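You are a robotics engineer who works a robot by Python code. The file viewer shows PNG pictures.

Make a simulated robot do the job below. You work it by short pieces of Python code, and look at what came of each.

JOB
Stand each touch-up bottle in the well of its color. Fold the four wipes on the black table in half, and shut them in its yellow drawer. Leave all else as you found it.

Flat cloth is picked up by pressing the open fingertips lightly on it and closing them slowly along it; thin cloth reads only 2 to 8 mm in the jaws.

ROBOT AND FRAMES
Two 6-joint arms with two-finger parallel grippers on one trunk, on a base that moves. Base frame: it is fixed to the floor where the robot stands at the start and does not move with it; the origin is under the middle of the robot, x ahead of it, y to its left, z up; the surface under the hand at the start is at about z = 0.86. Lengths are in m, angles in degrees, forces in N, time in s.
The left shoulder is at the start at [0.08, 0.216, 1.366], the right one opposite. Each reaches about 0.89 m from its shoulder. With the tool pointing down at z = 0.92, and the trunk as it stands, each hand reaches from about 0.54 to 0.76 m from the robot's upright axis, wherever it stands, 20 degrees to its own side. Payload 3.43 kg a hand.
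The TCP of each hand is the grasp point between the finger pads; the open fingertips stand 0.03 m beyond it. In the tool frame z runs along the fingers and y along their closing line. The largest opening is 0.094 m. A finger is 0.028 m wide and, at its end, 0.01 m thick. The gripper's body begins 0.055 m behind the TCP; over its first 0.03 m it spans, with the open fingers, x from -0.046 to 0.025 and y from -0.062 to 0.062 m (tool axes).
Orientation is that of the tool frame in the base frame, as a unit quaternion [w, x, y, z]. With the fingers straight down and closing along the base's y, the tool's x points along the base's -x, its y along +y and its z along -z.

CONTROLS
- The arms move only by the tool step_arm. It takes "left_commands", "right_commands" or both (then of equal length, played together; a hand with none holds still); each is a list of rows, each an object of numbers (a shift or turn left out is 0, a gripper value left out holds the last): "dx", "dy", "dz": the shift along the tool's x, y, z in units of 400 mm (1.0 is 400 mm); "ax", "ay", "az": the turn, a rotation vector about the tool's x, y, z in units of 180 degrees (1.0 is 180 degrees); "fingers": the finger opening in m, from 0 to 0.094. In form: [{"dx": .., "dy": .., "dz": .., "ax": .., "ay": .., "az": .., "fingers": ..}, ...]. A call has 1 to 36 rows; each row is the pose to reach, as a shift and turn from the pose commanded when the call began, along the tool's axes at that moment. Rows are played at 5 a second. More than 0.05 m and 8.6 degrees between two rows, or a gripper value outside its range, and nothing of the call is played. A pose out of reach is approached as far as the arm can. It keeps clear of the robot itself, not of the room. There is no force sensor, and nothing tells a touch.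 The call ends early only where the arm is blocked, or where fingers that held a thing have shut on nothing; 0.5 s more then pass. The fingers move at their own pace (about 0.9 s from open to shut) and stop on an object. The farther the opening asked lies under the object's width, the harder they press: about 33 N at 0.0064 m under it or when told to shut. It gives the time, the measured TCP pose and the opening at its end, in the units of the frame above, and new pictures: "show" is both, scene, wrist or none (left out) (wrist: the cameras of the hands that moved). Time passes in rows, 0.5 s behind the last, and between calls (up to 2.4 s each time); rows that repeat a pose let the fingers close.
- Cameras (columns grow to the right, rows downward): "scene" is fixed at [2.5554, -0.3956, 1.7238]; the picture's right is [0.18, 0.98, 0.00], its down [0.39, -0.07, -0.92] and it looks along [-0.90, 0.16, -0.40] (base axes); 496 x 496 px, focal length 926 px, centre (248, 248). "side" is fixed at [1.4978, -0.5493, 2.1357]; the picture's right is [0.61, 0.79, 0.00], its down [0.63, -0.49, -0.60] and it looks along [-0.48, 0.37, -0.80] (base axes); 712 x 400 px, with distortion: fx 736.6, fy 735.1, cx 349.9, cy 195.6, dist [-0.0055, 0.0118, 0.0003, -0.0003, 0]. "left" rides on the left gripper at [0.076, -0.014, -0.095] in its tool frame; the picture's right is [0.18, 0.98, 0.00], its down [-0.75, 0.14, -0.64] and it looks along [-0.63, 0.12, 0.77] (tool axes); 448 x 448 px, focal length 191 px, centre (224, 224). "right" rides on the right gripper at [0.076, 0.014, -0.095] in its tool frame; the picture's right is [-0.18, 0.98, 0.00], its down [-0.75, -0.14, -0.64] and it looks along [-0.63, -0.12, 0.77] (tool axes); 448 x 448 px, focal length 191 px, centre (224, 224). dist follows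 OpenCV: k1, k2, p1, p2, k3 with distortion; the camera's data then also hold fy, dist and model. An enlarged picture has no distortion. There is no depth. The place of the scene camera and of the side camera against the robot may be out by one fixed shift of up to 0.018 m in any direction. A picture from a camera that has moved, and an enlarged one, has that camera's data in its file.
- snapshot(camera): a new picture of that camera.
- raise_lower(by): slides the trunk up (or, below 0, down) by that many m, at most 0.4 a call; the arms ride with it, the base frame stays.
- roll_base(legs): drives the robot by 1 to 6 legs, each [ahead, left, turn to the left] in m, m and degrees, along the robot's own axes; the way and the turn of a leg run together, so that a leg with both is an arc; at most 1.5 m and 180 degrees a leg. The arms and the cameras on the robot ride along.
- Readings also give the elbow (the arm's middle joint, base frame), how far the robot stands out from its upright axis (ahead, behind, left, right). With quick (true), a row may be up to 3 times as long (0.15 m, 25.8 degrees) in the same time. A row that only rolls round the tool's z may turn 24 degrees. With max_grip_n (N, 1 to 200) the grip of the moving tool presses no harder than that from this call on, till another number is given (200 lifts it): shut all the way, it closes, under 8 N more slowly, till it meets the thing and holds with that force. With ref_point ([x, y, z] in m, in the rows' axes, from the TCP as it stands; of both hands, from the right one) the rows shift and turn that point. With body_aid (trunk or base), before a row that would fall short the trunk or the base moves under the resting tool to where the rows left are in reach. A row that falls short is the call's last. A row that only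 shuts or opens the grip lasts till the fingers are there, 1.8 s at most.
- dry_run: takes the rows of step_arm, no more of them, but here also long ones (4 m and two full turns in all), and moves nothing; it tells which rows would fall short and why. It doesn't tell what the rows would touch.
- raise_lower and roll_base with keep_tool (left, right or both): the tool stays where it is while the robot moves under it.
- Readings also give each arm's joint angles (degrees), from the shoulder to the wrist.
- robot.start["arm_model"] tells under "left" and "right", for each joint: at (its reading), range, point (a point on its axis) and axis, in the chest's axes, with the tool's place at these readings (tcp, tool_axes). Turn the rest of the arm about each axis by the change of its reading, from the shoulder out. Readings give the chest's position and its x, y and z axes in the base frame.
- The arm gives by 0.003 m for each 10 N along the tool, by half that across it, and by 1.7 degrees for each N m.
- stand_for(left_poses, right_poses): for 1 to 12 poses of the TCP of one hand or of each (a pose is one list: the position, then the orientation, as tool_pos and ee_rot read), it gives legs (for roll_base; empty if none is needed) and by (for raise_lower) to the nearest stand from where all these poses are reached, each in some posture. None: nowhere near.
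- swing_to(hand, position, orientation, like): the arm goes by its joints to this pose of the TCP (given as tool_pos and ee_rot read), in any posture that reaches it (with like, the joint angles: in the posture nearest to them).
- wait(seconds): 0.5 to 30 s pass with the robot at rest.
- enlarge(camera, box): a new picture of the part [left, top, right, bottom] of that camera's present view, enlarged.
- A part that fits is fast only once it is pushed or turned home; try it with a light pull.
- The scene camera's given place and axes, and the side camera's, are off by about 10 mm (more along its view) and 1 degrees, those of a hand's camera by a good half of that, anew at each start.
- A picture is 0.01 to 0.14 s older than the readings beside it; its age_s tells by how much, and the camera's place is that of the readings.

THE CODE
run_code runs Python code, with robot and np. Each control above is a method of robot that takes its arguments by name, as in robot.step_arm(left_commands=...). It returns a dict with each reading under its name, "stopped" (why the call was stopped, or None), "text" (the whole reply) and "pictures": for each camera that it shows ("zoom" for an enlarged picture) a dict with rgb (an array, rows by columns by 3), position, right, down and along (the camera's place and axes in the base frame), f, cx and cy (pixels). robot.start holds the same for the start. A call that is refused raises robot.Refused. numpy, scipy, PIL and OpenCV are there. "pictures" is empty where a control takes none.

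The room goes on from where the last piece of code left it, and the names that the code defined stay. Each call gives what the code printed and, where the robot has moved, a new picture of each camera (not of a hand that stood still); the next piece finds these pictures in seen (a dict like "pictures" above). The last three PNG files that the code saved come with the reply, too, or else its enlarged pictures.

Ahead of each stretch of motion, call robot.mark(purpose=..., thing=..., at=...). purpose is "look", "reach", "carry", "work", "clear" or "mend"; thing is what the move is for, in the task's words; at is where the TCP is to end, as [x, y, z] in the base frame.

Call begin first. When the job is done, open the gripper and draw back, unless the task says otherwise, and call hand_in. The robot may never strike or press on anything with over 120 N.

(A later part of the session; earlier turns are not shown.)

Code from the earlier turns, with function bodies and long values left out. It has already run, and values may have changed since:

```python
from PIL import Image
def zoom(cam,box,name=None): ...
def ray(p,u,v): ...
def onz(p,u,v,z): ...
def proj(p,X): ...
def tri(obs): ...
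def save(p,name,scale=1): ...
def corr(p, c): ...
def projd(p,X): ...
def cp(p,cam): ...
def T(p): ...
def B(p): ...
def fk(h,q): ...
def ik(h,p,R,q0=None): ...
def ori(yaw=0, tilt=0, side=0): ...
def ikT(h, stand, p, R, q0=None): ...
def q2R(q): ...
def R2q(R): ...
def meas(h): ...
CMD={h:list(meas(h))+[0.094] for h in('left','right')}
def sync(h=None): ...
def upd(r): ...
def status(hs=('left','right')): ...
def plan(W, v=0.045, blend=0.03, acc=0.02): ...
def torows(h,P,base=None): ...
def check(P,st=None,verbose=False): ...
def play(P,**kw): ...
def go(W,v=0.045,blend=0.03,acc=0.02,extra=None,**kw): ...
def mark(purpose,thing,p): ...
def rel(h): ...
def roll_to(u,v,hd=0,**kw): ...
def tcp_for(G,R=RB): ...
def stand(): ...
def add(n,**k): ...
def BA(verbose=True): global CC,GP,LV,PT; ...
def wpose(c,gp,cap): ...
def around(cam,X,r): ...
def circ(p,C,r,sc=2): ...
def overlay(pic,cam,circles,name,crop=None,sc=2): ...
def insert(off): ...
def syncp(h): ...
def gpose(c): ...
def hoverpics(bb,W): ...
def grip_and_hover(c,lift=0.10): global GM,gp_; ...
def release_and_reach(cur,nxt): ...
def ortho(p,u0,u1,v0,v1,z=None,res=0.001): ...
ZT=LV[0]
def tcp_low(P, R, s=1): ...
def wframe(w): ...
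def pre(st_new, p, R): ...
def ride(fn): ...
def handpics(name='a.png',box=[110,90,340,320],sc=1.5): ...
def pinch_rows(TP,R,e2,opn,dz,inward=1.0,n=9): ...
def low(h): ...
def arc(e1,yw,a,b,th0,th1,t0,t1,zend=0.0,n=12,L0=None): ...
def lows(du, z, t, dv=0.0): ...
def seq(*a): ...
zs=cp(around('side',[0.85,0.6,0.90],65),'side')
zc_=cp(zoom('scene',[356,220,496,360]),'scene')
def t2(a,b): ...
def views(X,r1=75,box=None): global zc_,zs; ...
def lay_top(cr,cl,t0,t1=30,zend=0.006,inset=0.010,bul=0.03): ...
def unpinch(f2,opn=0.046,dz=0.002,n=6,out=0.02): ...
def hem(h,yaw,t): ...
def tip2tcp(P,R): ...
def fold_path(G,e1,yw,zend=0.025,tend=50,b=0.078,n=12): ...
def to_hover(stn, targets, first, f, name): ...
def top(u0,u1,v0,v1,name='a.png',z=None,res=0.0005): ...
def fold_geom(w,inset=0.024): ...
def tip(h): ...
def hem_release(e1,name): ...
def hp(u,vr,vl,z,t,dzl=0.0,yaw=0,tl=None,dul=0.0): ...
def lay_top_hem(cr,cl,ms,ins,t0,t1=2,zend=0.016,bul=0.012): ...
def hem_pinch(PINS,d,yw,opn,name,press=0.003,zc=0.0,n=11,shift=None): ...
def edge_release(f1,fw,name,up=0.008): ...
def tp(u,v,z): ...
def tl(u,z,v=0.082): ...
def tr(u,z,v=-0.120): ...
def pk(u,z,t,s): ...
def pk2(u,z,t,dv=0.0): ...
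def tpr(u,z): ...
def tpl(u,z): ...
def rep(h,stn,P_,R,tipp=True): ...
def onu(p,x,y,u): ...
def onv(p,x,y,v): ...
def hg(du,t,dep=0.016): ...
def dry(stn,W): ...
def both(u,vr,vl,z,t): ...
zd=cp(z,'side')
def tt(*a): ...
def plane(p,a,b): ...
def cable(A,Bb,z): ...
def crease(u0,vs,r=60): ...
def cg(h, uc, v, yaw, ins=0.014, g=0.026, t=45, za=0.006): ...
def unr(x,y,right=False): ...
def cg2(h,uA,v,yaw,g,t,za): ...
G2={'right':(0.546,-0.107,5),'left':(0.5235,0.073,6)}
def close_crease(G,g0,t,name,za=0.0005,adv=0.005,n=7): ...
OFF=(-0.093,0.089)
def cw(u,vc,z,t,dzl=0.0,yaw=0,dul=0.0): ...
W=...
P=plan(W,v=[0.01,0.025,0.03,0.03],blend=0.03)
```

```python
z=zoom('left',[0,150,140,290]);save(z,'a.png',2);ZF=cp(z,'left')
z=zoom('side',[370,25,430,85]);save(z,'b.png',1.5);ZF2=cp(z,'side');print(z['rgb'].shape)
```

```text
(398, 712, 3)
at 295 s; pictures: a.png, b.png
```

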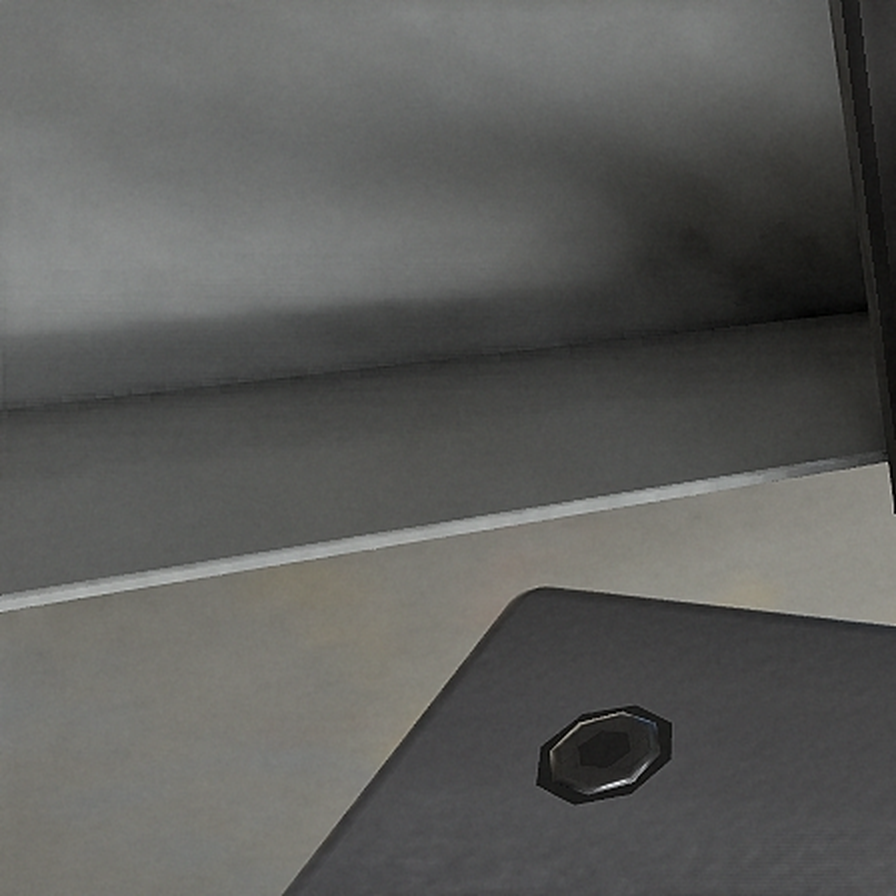

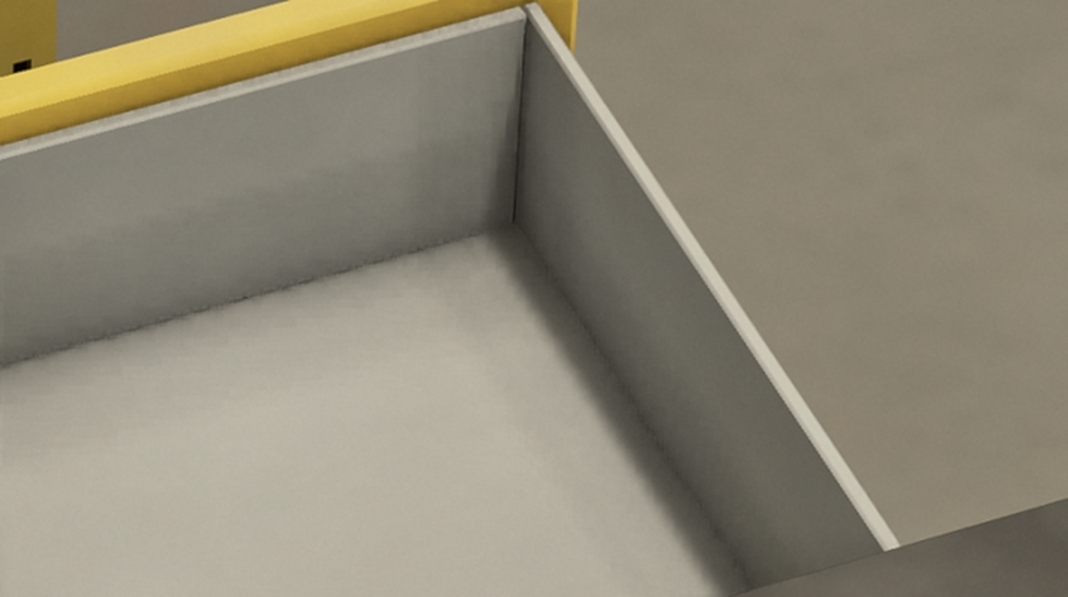

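```python
for x,y in((20,409),(450,360),(860,313)): print('junction',onv(ZF,x/2,y/2,0.018))
for x,y in((20,592),(450,521),(860,455)): print('top',onv(ZF,x/2,y/2,0.018))
print(onu(ZF2,526/1.5,17/1.5,0.166),onu(ZF2,514/1.5,222/1.5,0.166),onu(ZF2,10/1.5,361/1.5,0.166),onu(ZF2,10/1.5,157/1.5,0.166))
```

```text
junction [0.2317 0.018  0.7458]
junction [0.3225 0.018  0.7461]
junction [0.4346 0.018  0.7464]
top [0.2439 0.018  0.8183]
top [0.3239 0.018  0.8183]
top [0.4225 0.018  0.8191]
[0.166  0.5785 0.8162] [0.166  0.5787 0.7419] [0.166  0.4241 0.7421] [0.166  0.4247 0.8159]
at 295 s; pictures: none, as the robot has not moved
```

```python
F=0.7435-ZT;vc=0.158
W=seq(cw(0.400,vc,0.156,27,dzl=-0.008),cw(0.398,vc,F+0.142,24,dzl=-0.012),cw(0.384,vc,F+0.124,24,dzl=-0.012),cw(0.390,vc,F+0.098,24,dzl=-0.014))
P=plan(W,v=[0.022,0.028,0.009,0.009],blend=[0.03,0.008,0.006,0]);assert check(P,verbose=True)
d=robot.dry_run(**{h+'_commands':torows(h,P[h]) for h in P});assert d['text'].startswith('every row'),d['text']
mark('carry','pink wipe',W['right'][-1][0]);play(P);status()
handpics(box=[90,50,360,320])
```

```text
right rows 14 worst 0.0 min [ -24.   -1.    0.  107.  -11. -110.  -78.] max [-16.  16.   0. 125.  -8. -83. -67.] elbow z 1.006
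left rows 14 worst 0.0 min [ -21.   -3.    0.  106.  -10. -109.  -75.] max [-19.  17.   0. 126.  -8. -80. -71.] elbow z 1.006
left [0.3788 0.2465 0.8556] err mm [ 1.  -0.5  0.7] deg [ 0.1 -0.   0. ] gap 0.0024 [-19.1, -2.9, 0.0, 106.3, -7.9, -80.7, -71.0]
right [0.3775 0.0661 0.87  ] err mm [-0.3  1.1  1.1] deg [ 0.  -0.3  0.2] gap 0.0024 [-24.1, -1.1, 0.0, 106.8, -9.6, -83.4, -67.0]
stand [-0.1024  0.1412 -0.1314  1.3693] t 297.8
at 298 s; pictures: scene, right, left, side, a.png
```

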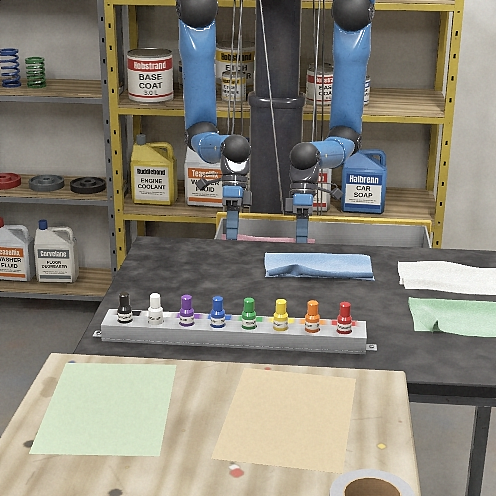

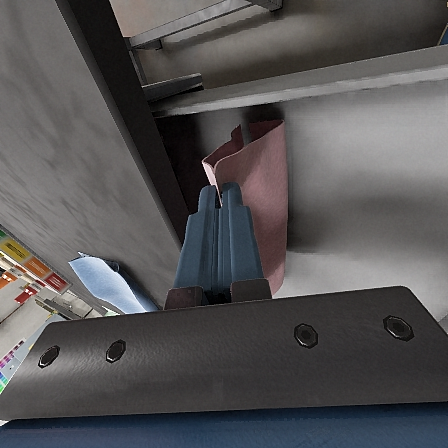

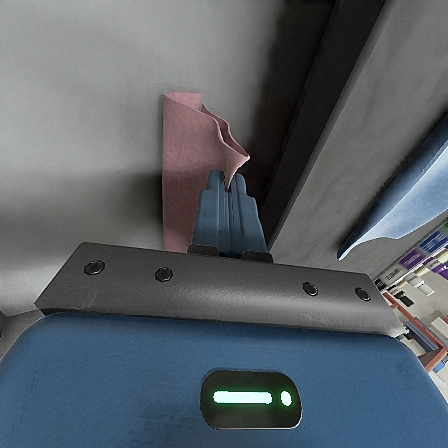

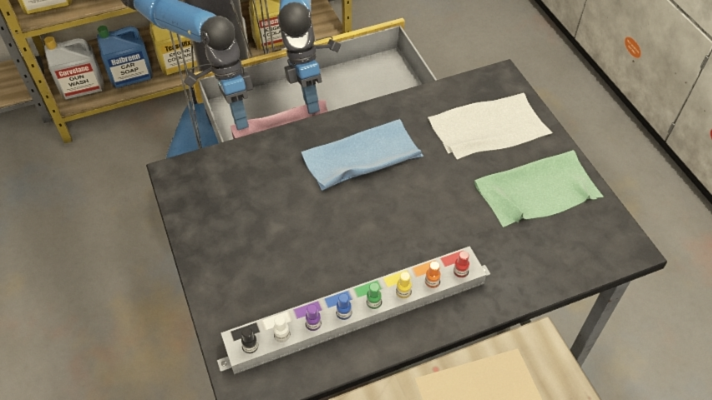

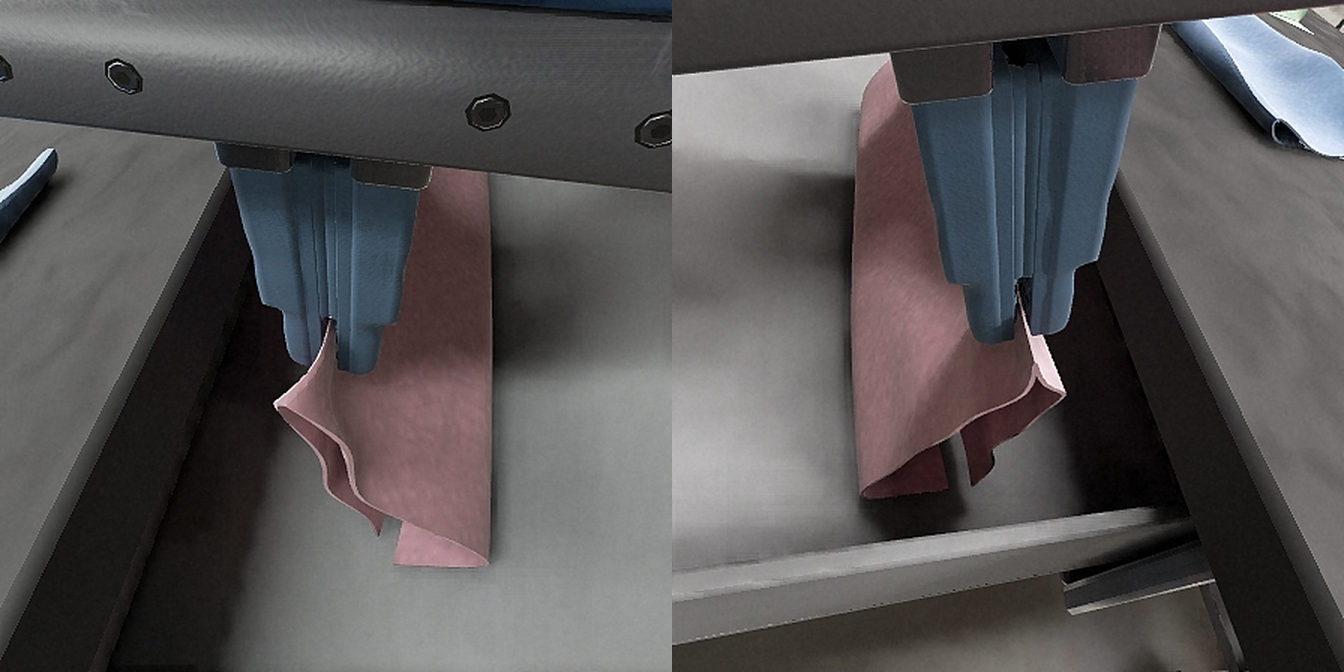

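```python
box=[90,50,360,320];ZL=cp(zoom('left',box),'left');ZR=cp(zoom('right',box),'right');ZD=0.7455
a=T(onz(ZL,*unr(394,565),ZD));print('left bottom corner',a,'bow',T(onz(ZL,*unr(489,565),ZD+0.005)),'top',[np.round(onv(ZL,*unr(379,535),v)-[0,0,ZD],4) for v in(a[1]-0.008,a[1]-0.004,a[1])])
a=T(onz(ZR,*unr(948,489,True),ZD));print('right bottom corner',a,'bow',T(onz(ZR,*unr(862,496,True),ZD+0.005)),'top',[np.round(onv(ZR,*unr(973,486,True),v)-[0,0,ZD],4) for v in(a[1]-0.003,a[1],a[1]+0.003)],T(onz(ZR,*unr(973,486,True),ZD)))
```

```text
left bottom corner [0.3967 0.2924 0.7455] bow [0.3629 0.2891 0.7505] top [array([0.4023, 0.2844, 0.0033]), array([0.3931, 0.2884, 0.0262]), array([0.384 , 0.2924, 0.0491])]
right bottom corner [0.3994 0.0432 0.7455] bow [0.3663 0.0423 0.7505] top [array([0.4046, 0.0402, 0.0129]), array([0.4093, 0.0432, 0.001 ]), array([ 0.4141,  0.0462, -0.011 ])] [0.4097 0.0435 0.7455]
at 298 s; pictures: 478_zoom.png, 479_zoom.png
```

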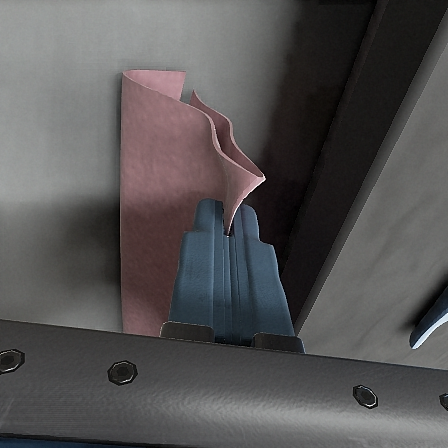

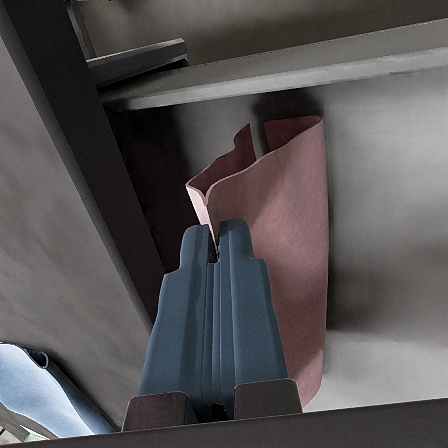

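```python
W=seq(cw(0.376,vc,F+0.090,23,dzl=-0.013),cw(0.302,vc,F+0.016,14,dzl=-0.002,dul=0.010))
P=plan(W,v=[0.009,0.016],blend=0.008);assert check(P,verbose=True)
d=robot.dry_run(**{h+'_commands':torows(h,P[h]) for h in P});assert d['text'].startswith('every row'),d['text']
mark('carry','pink wipe',W['right'][-1][0]);play(P);status()
handpics(box=[70,50,370,350]);z=around('side',[0.3,0.16,0.76],55);save(z,'b.png',2)
```

```text
right rows 9 worst 0.0 min [-28.  -8.   0. 102.  -9. -84. -67.] max [-24.  -2.   0. 107.  -6. -81. -62.] elbow z 1.005
left rows 9 worst 0.0 min [-21.  -9.   0. 102.  -8. -81. -71.] max [-19.  -4.   0. 107.  -5. -80. -68.] elbow z 1.005
left [0.3054 0.2457 0.7876] err mm [ 0.6 -1.3  1. ] deg [ 0.1  0.1 -0.3] gap 0.0024 [-21.6, -8.9, 0.0, 102.2, -5.2, -80.4, -68.2]
right [0.2942 0.066  0.7897] err mm [-0.5  1.   1.1] deg [ 0.1  0.1 -0.1] gap 0.0024 [-27.8, -8.4, 0.0, 102.1, -6.4, -81.3, -61.9]
stand [-0.1028  0.1411 -0.1314  1.3693] t 301.2
at 301 s; pictures: scene, right, left, side, a.png, b.png
```

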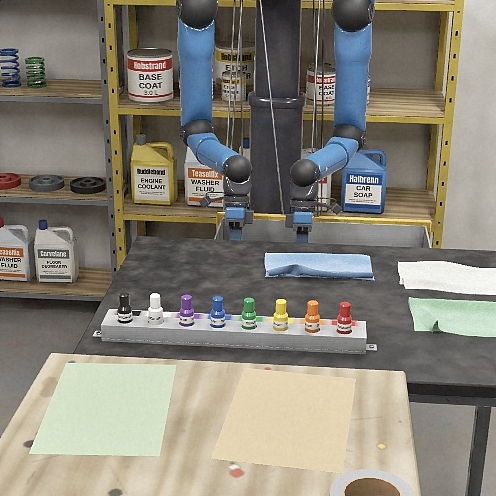

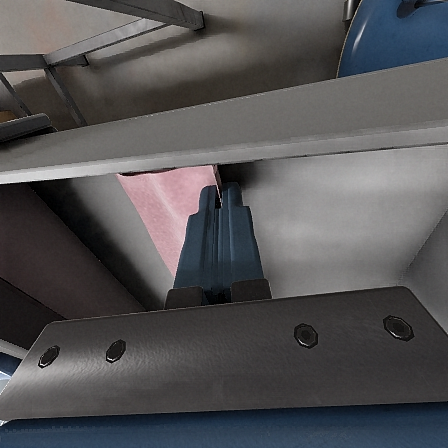

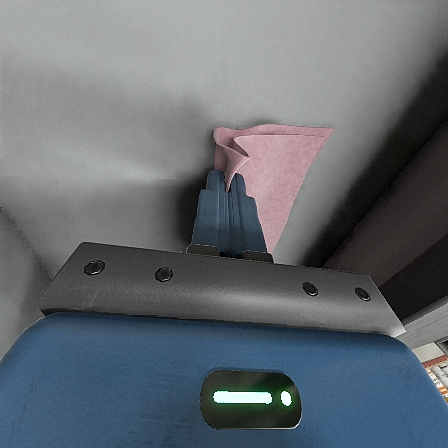

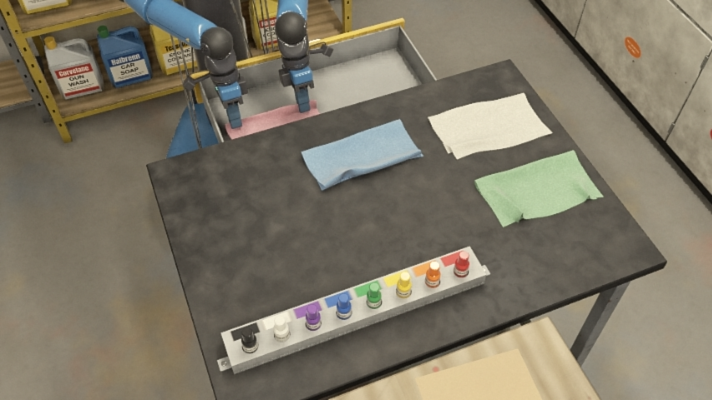

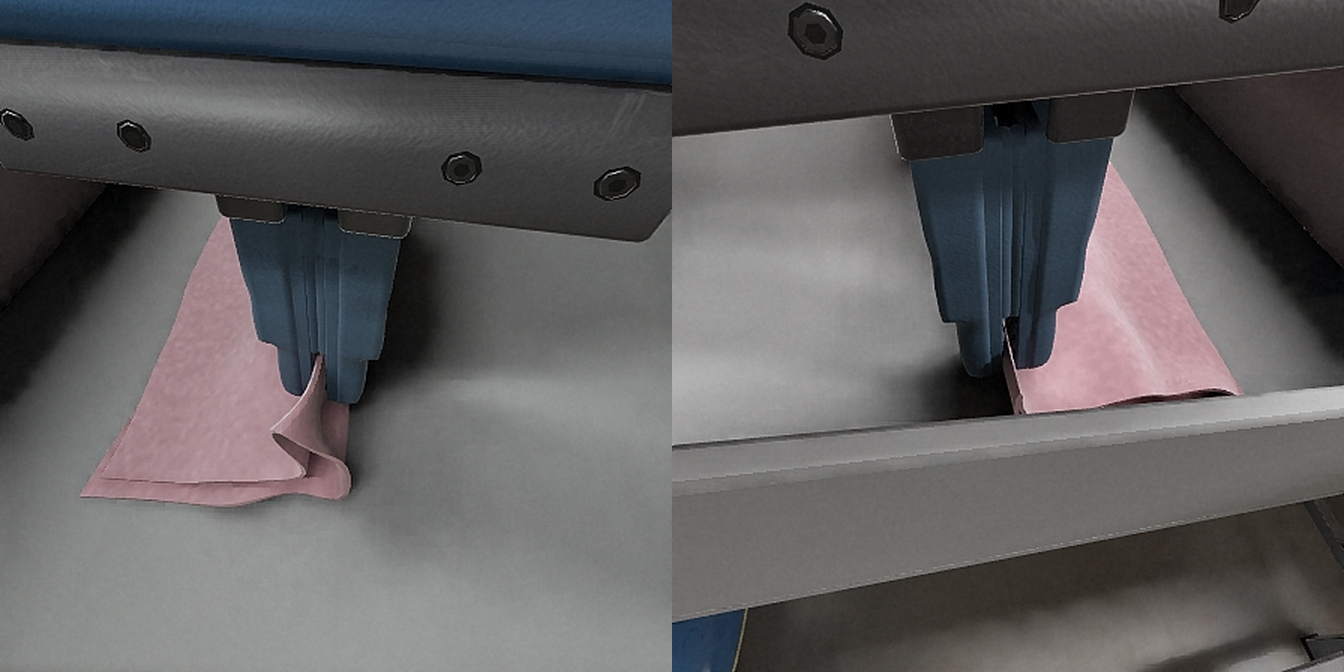

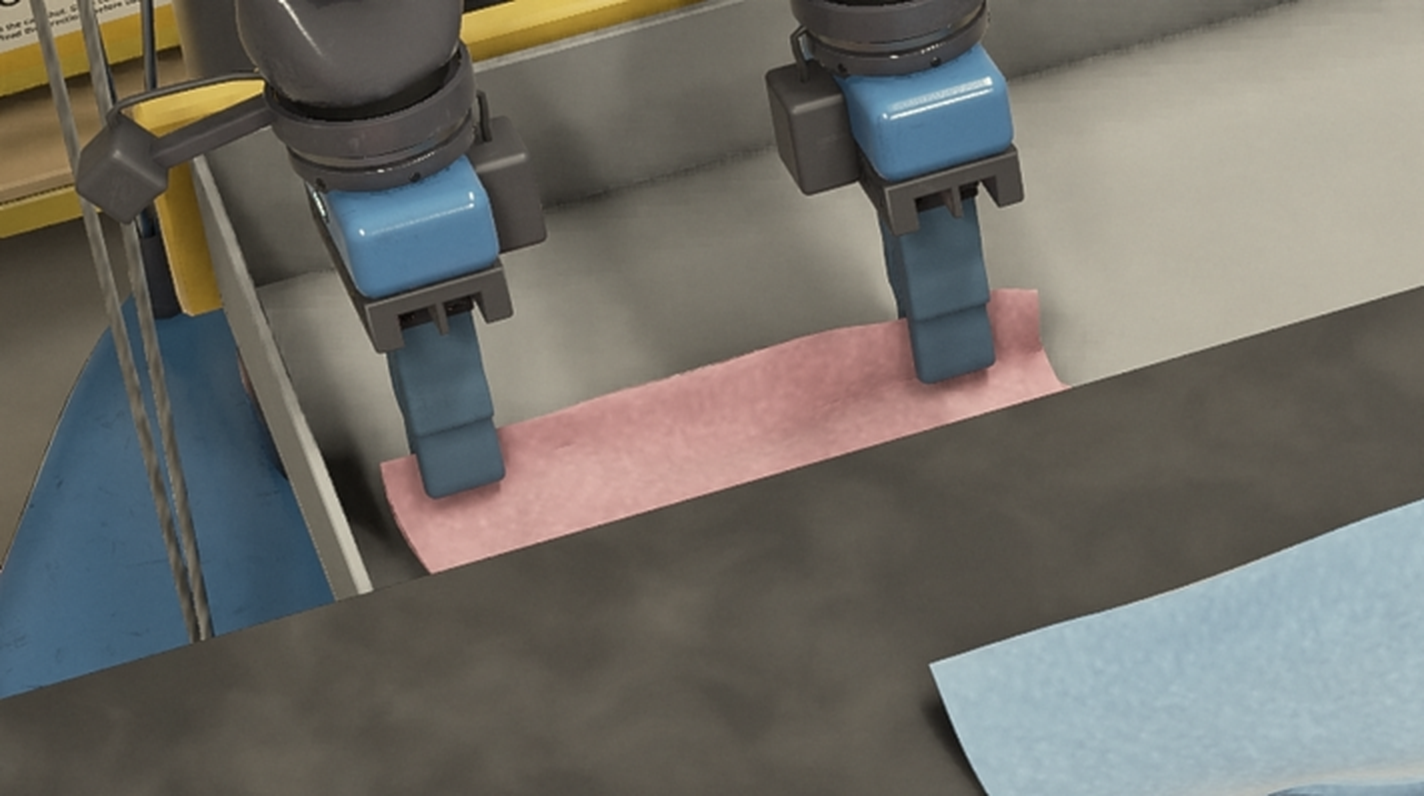

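```python
def release_crease(name,sw=0.028,dz=0.0,g=0.028,up=0.05):
    P={}
    for h in('right','left'):
        p,R,_=CMD[h]
        P[h]=[(p+[-a,0,b],R,f) for a,b,f in((0.002,0,0.012),(0.009,0,0.024),(g/2,0,g),(g/2+0.3*sw,dz*0.5,g),(g/2+0.65*sw,dz,g),(g/2+sw,dz,g),(g/2+sw+0.003,dz+0.010,g),(g/2+sw,up*0.6,g),(g/2+sw-0.008,up,g))]
    assert check(P)
    d=robot.dry_run(**{h+'_commands':torows(h,P[h]) for h in P});assert d['text'].startswith('every row'),d['text']
    mark('clear',name,P['right'][-1][0]);play(P);status()
release_crease('pink wipe',dz=-0.002)
handpics(box=[70,50,370,350]);z=around('side',[0.3,0.16,0.76],55);save(z,'b.png',2)
```

```text
left [0.2717 0.2462 0.8369] err mm [ 1.  -0.8  0.3] deg [ 0.   0.1 -0.3] gap 0.0286 [-24.2, -13.8, 0.0, 115.4, -5.7, -88.9, -66.4]
right [0.2606 0.066  0.8396] err mm [-0.1  1.   1. ] deg [ 0.1  0.1 -0.1] gap 0.0284 [-31.1, -12.9, 0.0, 115.2, -7.0, -90.2, -59.7]
stand [-0.1022  0.1412 -0.1314  1.3693] t 303.5
at 303 s; pictures: scene, right, left, side, a.png, b.png
```

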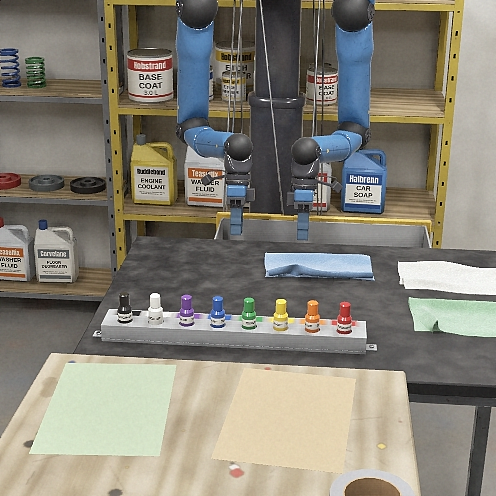

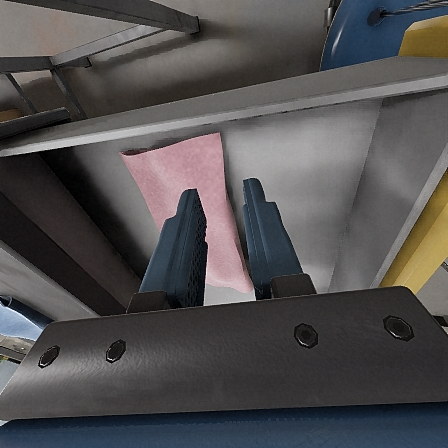

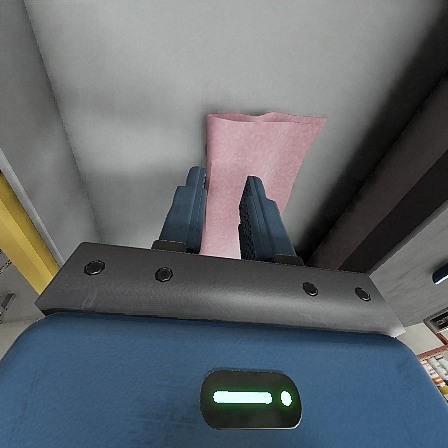

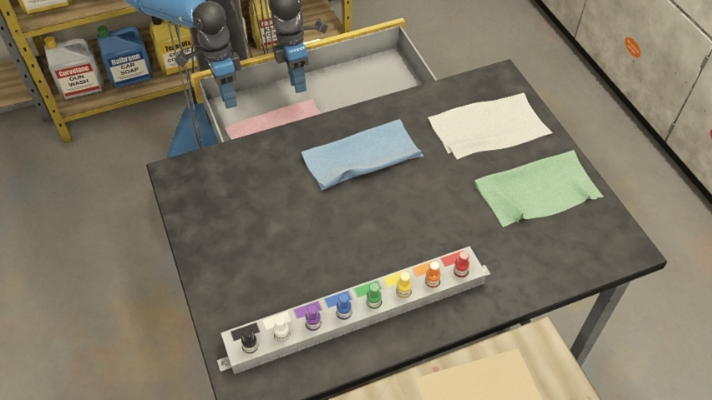

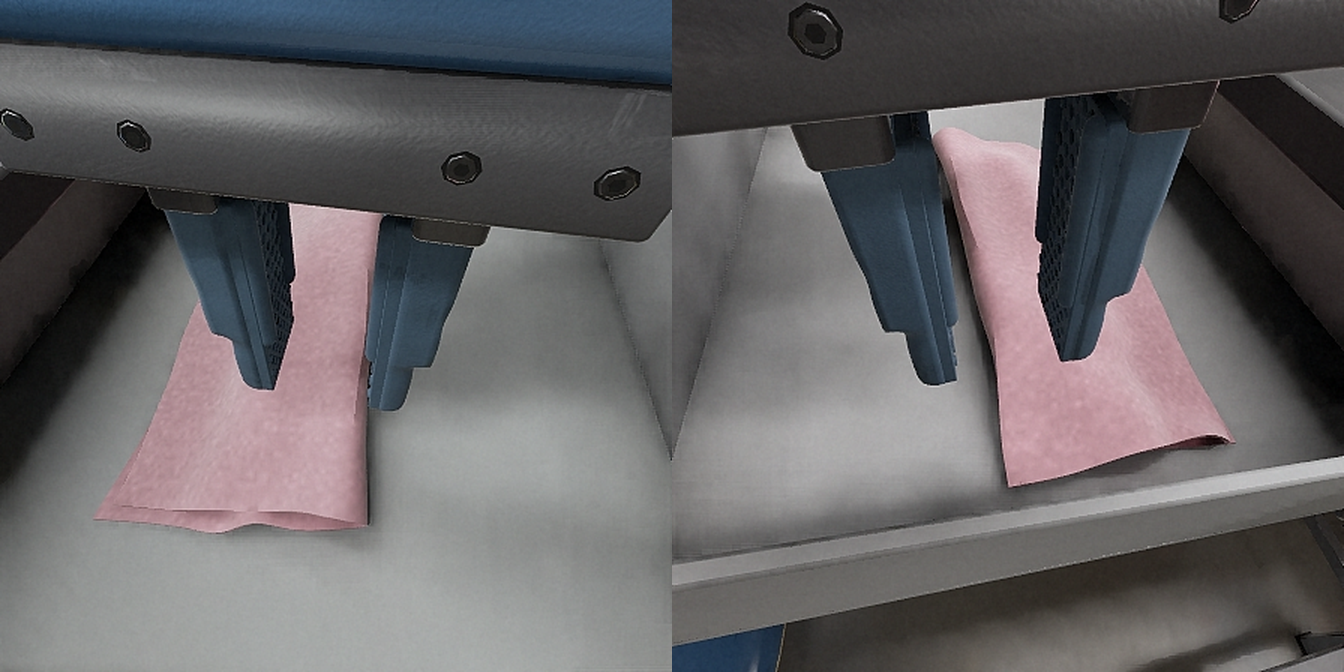

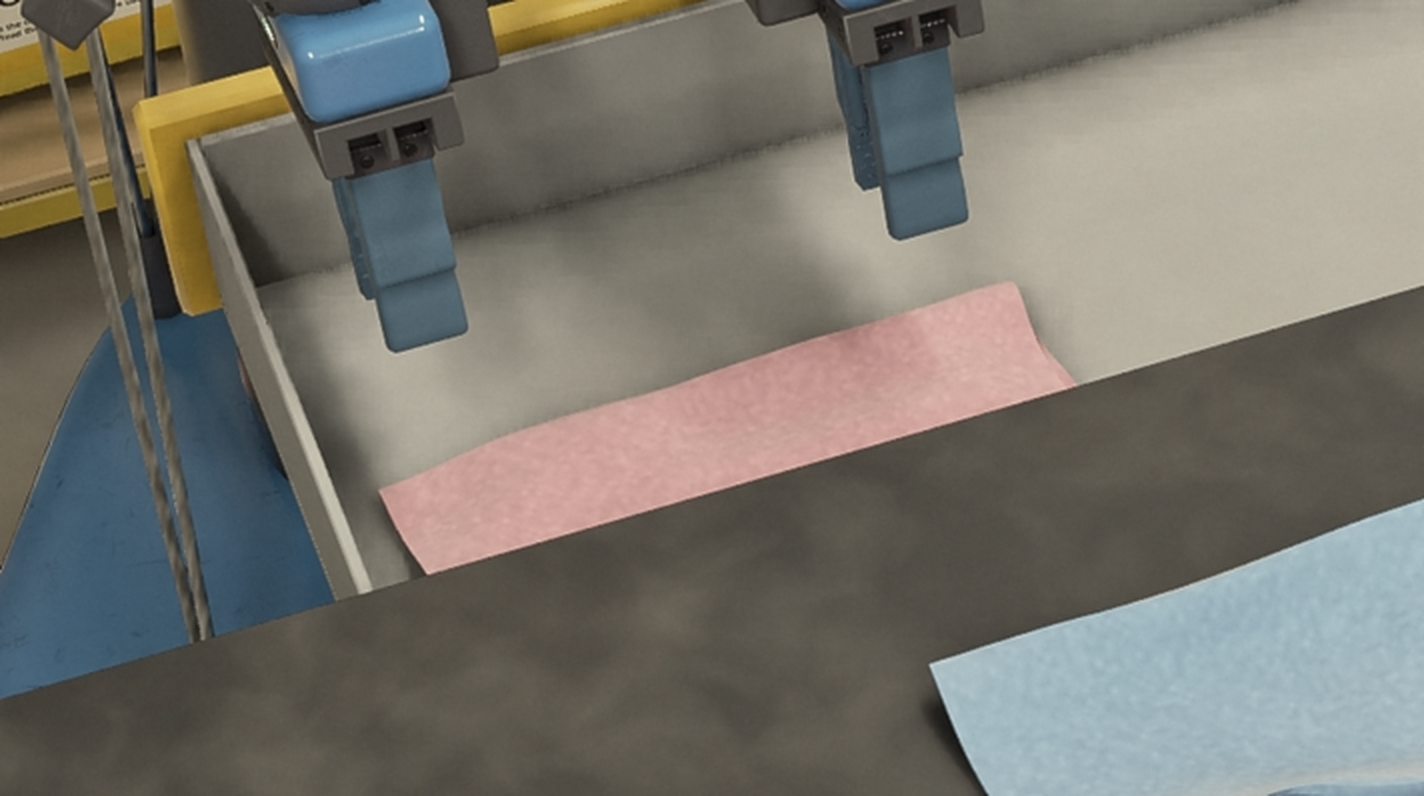

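```python
box=[70,50,370,350];ZL=cp(zoom('left',box),'left');ZR=cp(zoom('right',box),'right')
print('pink',[np.round(T(onz(ZL,*unr(x,y),ZD+z)),3) for x,y,z in((94,519,0),(108,508,0.003),(368,524,0.008))],[np.round(T(onz(ZR,*unr(x,y,True),ZD+z)),3) for x,y,z in((1236,443,0),(1008,487,0.01))])
def approach_crease(G,name,first=None,push=0.012,g=0.042):
    # G: hand -> (crease u, v, yaw)
    W={}
    for h in G:
        u,v,y_=G[h]
        W[h]=(first[h] if first else [])+[cg2(h,u-0.045,v,y_,g,30,0.04),cg2(h,u-0.012,v,y_,g,30,0.004),cg2(h,u+push-0.003,v,y_,g,28,0.003),cg2(h,u+push,v,y_,g,10,0.0005)]
    n=len(first['right']) if first else 0
    P=plan(W,v=[0.04]*n+[0.04,0.022,0.008,0.025],blend=[0.04]*n+[0.025,0.008,0.003,0]);assert check(P,verbose=True)
    d=robot.dry_run(**{h+'_commands':torows(h,P[h]) for h in P});assert d['text'].startswith('every row'),d['text']
    mark('reach',name,W['right'][-1][0]);play(P);status()
    return {h:(G[h][0]+push,G[h][1],G[h][2]) for h in G}
GB={'right':(0.541,0.192,1),'left':(0.536,0.384,1)}
first={h:[(tip2tcp([0.34,v,ZT+0.045],hem(h,0,20)),hem(h,0,20),0.036)] for h,v in(('right',0.11),('left',0.295))}
G2=approach_crease(GB,'blue wipe',first)
handpics(box=[140,100,320,280]);views([0.57,0.29,ZT],55)
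```

```text
pink [array([0.395, 0.292, 0.745]), array([0.388, 0.288, 0.748]), array([0.27 , 0.28 , 0.754])] [array([0.394, 0.044, 0.745]), array([0.278, 0.037, 0.756])]
right rows 18 worst 0.0 min [ -33.  -12.    0.   32.  -15. -100.  -65.] max [-26.  51.   0. 118.  -4. -71. -60.] elbow z 1.005
left rows 18 worst 0.0 min [-23. -14.   0.  65.  -6. -98. -92.] max [  3.  34.   0. 124.   1. -76. -68.] elbow z 1.005
left [0.564  0.3833 0.8958] err mm [ 0.5 -1.   0.4] deg [-0.1  0.2  0. ] gap 0.0416 [2.9, 33.7, 0.0, 64.7, 0.4, -88.6, -91.6]
right [0.5688 0.1927 0.8967] err mm [0.3 0.4 1.3] deg [ 0.4 -0.  -0. ] gap 0.0413 [-25.6, 50.8, 0.0, 33.2, -3.9, -74.8, -64.7]
stand [-0.1023  0.1412 -0.1314  1.3692] t 307.5
at 308 s; pictures: scene, right, left, side, a.png, b.png, c.png
```

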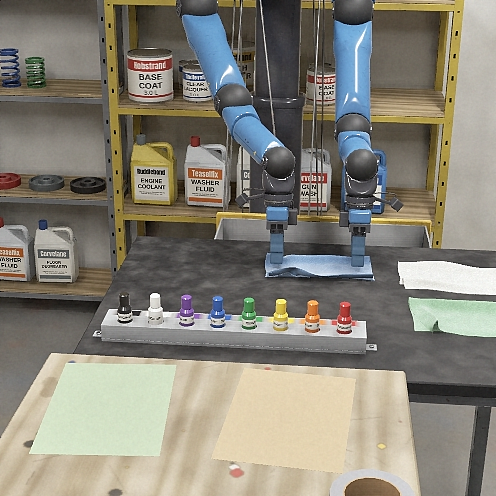

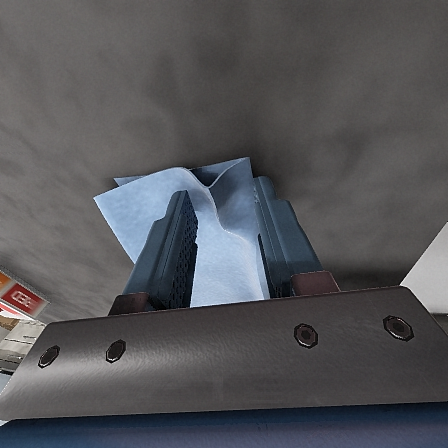

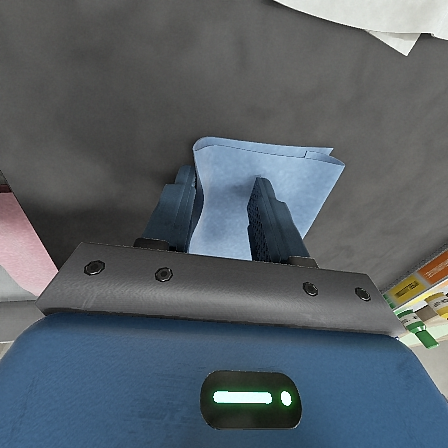

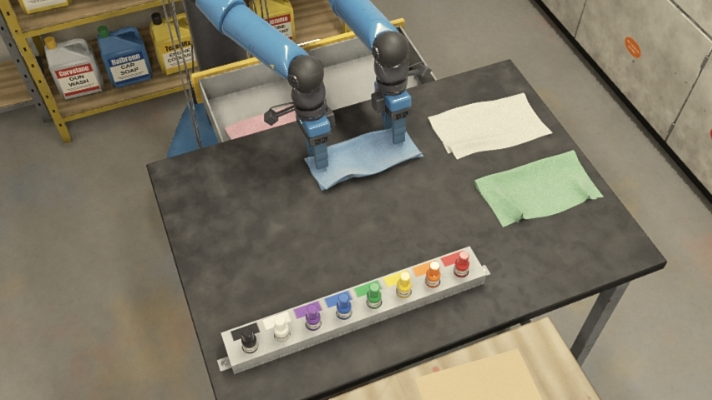

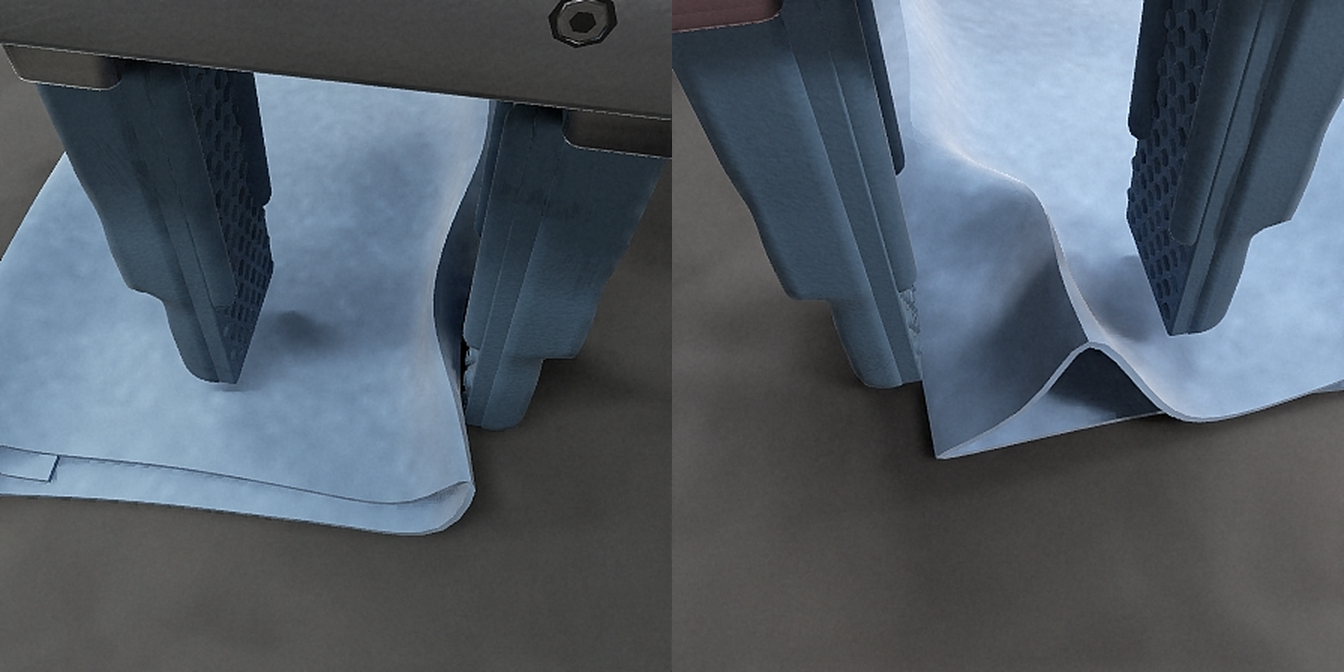

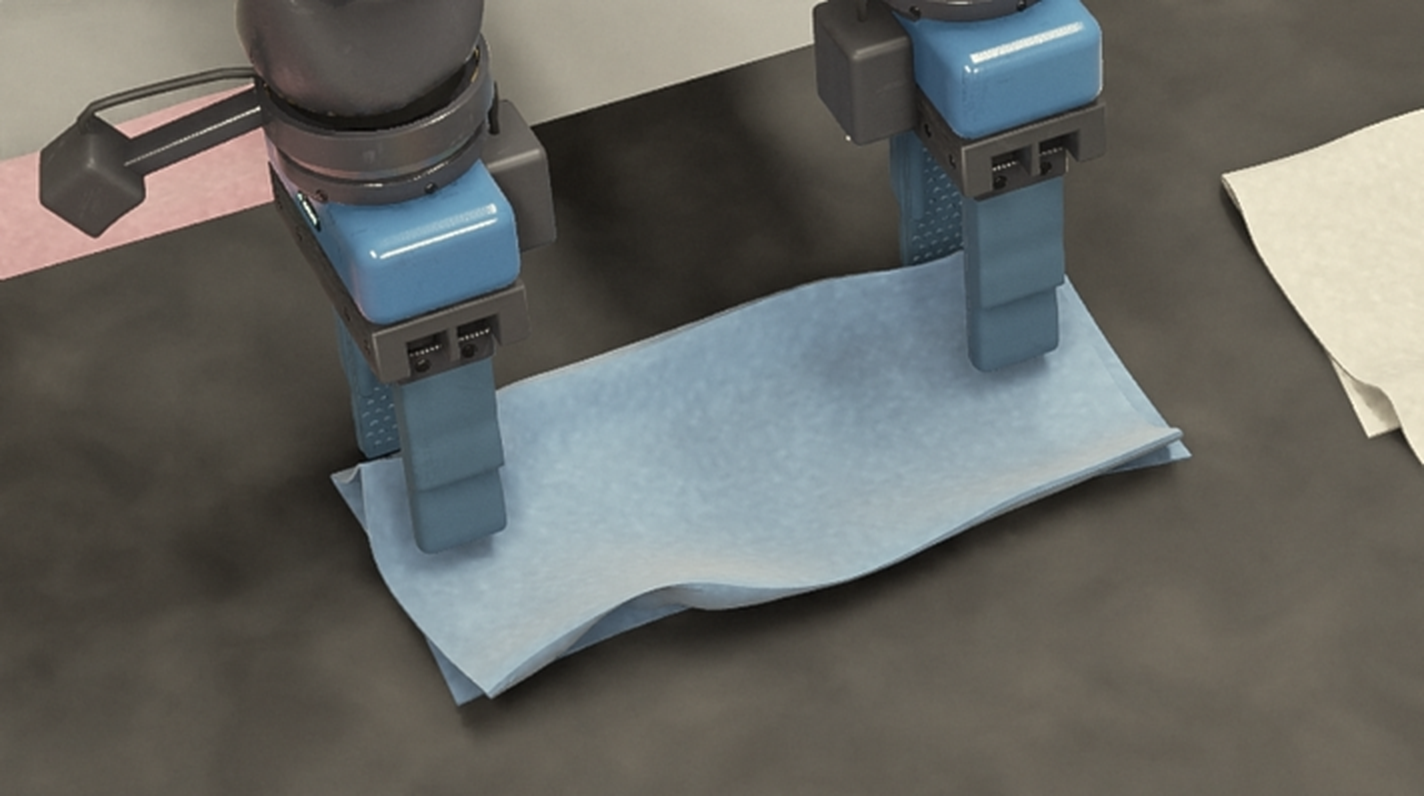

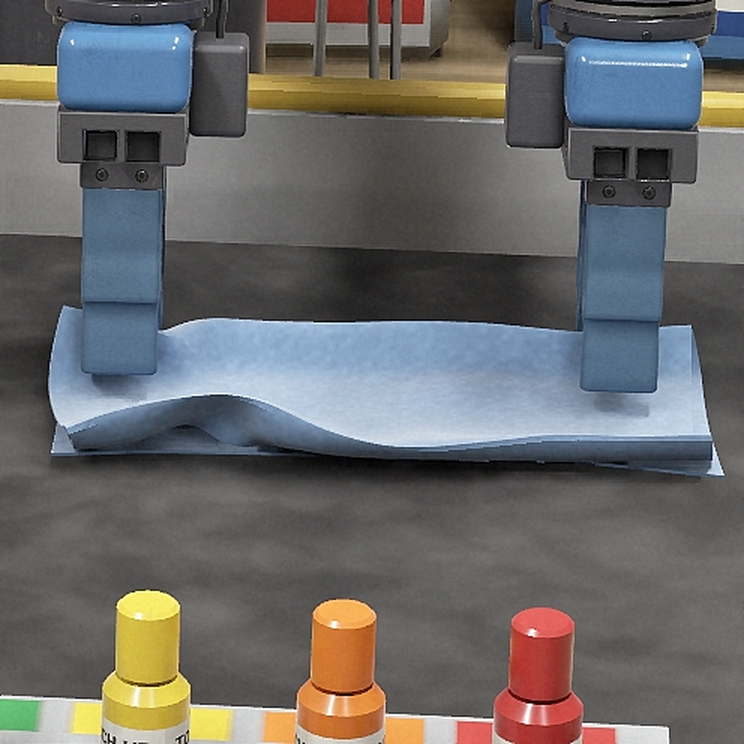

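```python
box=[140,100,320,280];ZL=cp(zoom('left',box),'left');ZR=cp(zoom('right',box),'right')
print('bottom corners',T(onz(zs,457/2,706/2,ZT)),T(onz(zs,1190/2,457/2,ZT)))
print('before',T(onz(zd,1243/2,736/2,ZT)))
X,e=tri([(ZR,*unr(938,458,True)),(zs,331/2,476/2)]);print('right crease',T(X)-[0,0,ZT],e)
X,e=tri([(ZR,*unr(1090,343,True)),(zs,360/2,465/2),(zc_,63/1.5,306/1.5)]);print('right ridge',T(X)-[0,0,ZT],e)
X,e=tri([(ZL,*unr(468,481)),(zc_,692/1.5,326/1.5)]);print('left apex',T(X)-[0,0,ZT],e)
for x,y in((468,481),(474,495),(450,525),(420,534),(380,502),(250,478)): print((x,y),np.round(onv(ZL,*unr(x,y),0.412)-[0,0,ZT],4),np.round(T(onz(ZL,*unr(x,y),ZT+0.002)),4))
im=Image.new('RGB',(1400,700))
for i,(h,b) in enumerate((('left',[175,120,255,200]),('left',[280,130,360,210]))):
    im.paste(Image.fromarray(zoom(h,b)['rgb'].astype('uint8')).rotate(180).resize((700,700),Image.LANCZOS),(700*i,0))
im.save('a.png')
```

```text
bottom corners [0.6544 0.171  0.8618] [0.6478 0.421  0.8618]
before [0.6483 0.4205 0.8618]
right crease [0.5539 0.166  0.0005] [2.3443755990157433e-05, 2.344375599007113e-05]
right ridge [0.5741 0.1699 0.0262] [0.0001512945582243284, 7.726249432045116e-05, 0.0001807388658394817]
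left apex [0.5432 0.4121 0.0159] [0.00022174669998774516, 0.0002217466999877309]
(468, 481) [0.5432 0.412  0.0163] [0.5446 0.4065 0.8638]
(474, 495) [0.5426 0.412  0.0109] [0.5434 0.4088 0.8638]
(450, 525) [ 0.5477  0.412  -0.005 ] [0.5468 0.4142 0.8638]
(420, 534) [ 0.5539  0.412  -0.0126] [0.5516 0.4164 0.8638]
(380, 502) [0.5593 0.412  0.0014] [0.5592 0.4122 0.8638]
(250, 478) [0.5829 0.412  0.0039] [0.5838 0.4113 0.8638]
at 308 s; pictures: a.png
```

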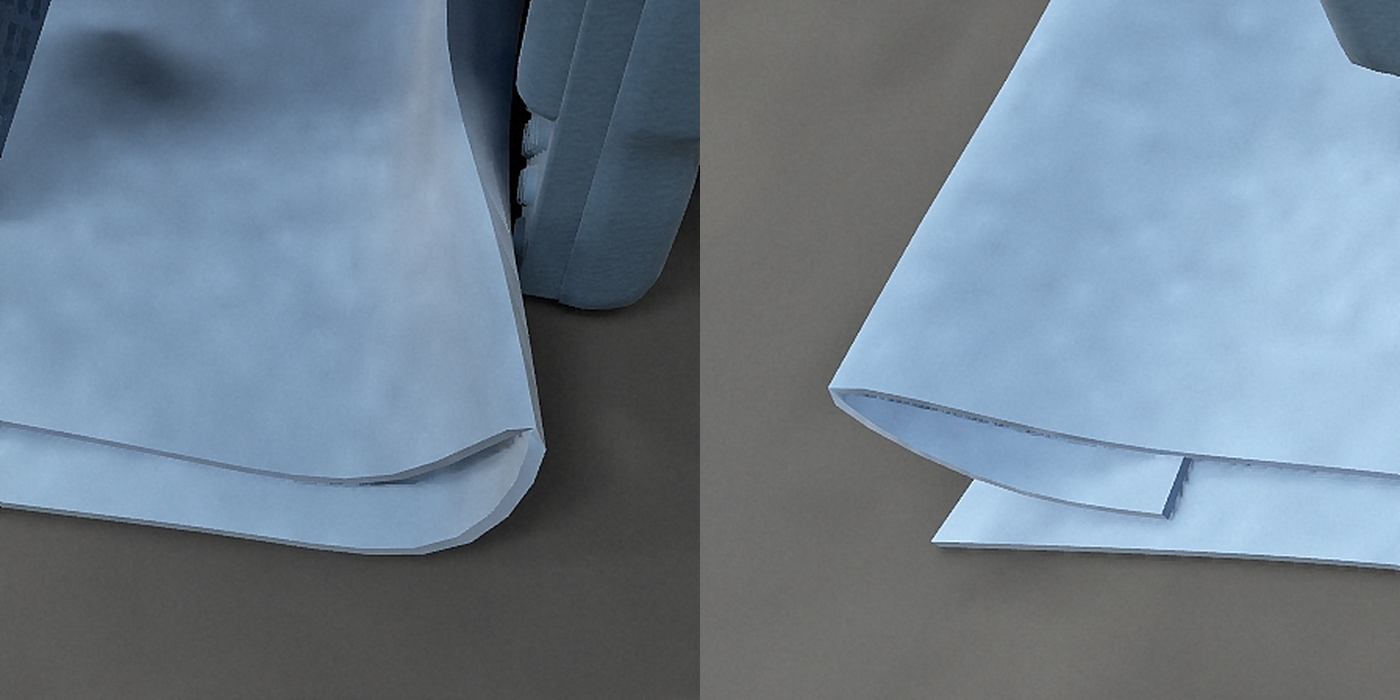

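```python
def close2(G,g0,name,T_,ZA,adv=0.002,n=7,pre_=1):
    # T_: tilt, ZA: (start,end) height of the near fingertip, per hand
    P={}
    for h in G:
        u,v,yw_=G[h];P[h]=[cg2(h,u,v,yw_,g0,T_[h],ZA[h][0])]*pre_
        for s in np.linspace(0,1,n+1)[1:]:
            g=g0+(0.004-g0)*s;p,R,_=cg2(h,u+adv*s,v,yw_,g,T_[h],ZA[h][0]+(ZA[h][1]-ZA[h][0])*s);P[h].append((p,R,float(g) if s<1 else 0.0))
        P[h]+=[(p,R,0.0)]
    assert check(P)
    mark('work',name,P['right'][-1][0]);play(P);status()
close2(G2,0.042,'blue wipe',{'right':10,'left':3},{'right':(0.0005,0.003),'left':(0.0,0.002)})
handpics(box=[110,90,340,320]);views([0.57,0.29,ZT],55)
```

```text
left [0.5512 0.3829 0.8945] err mm [ 0.8 -1.1  0.7] deg [-0.  -0.   0.1] gap 0.0024 [2.8, 36.1, 0.0, 60.8, 0.1, -93.9, -91.6]
right [0.552  0.1922 0.8959] err mm [0.2 0.3 1.3] deg [ 0.4 -0.  -0. ] gap 0.0027 [-26.3, 45.4, 0.0, 43.4, -4.0, -79.6, -64.4]
stand [-0.1024  0.1412 -0.1314  1.3693] t 309.5
at 310 s; pictures: scene, right, left, side, a.png, b.png, c.png
```

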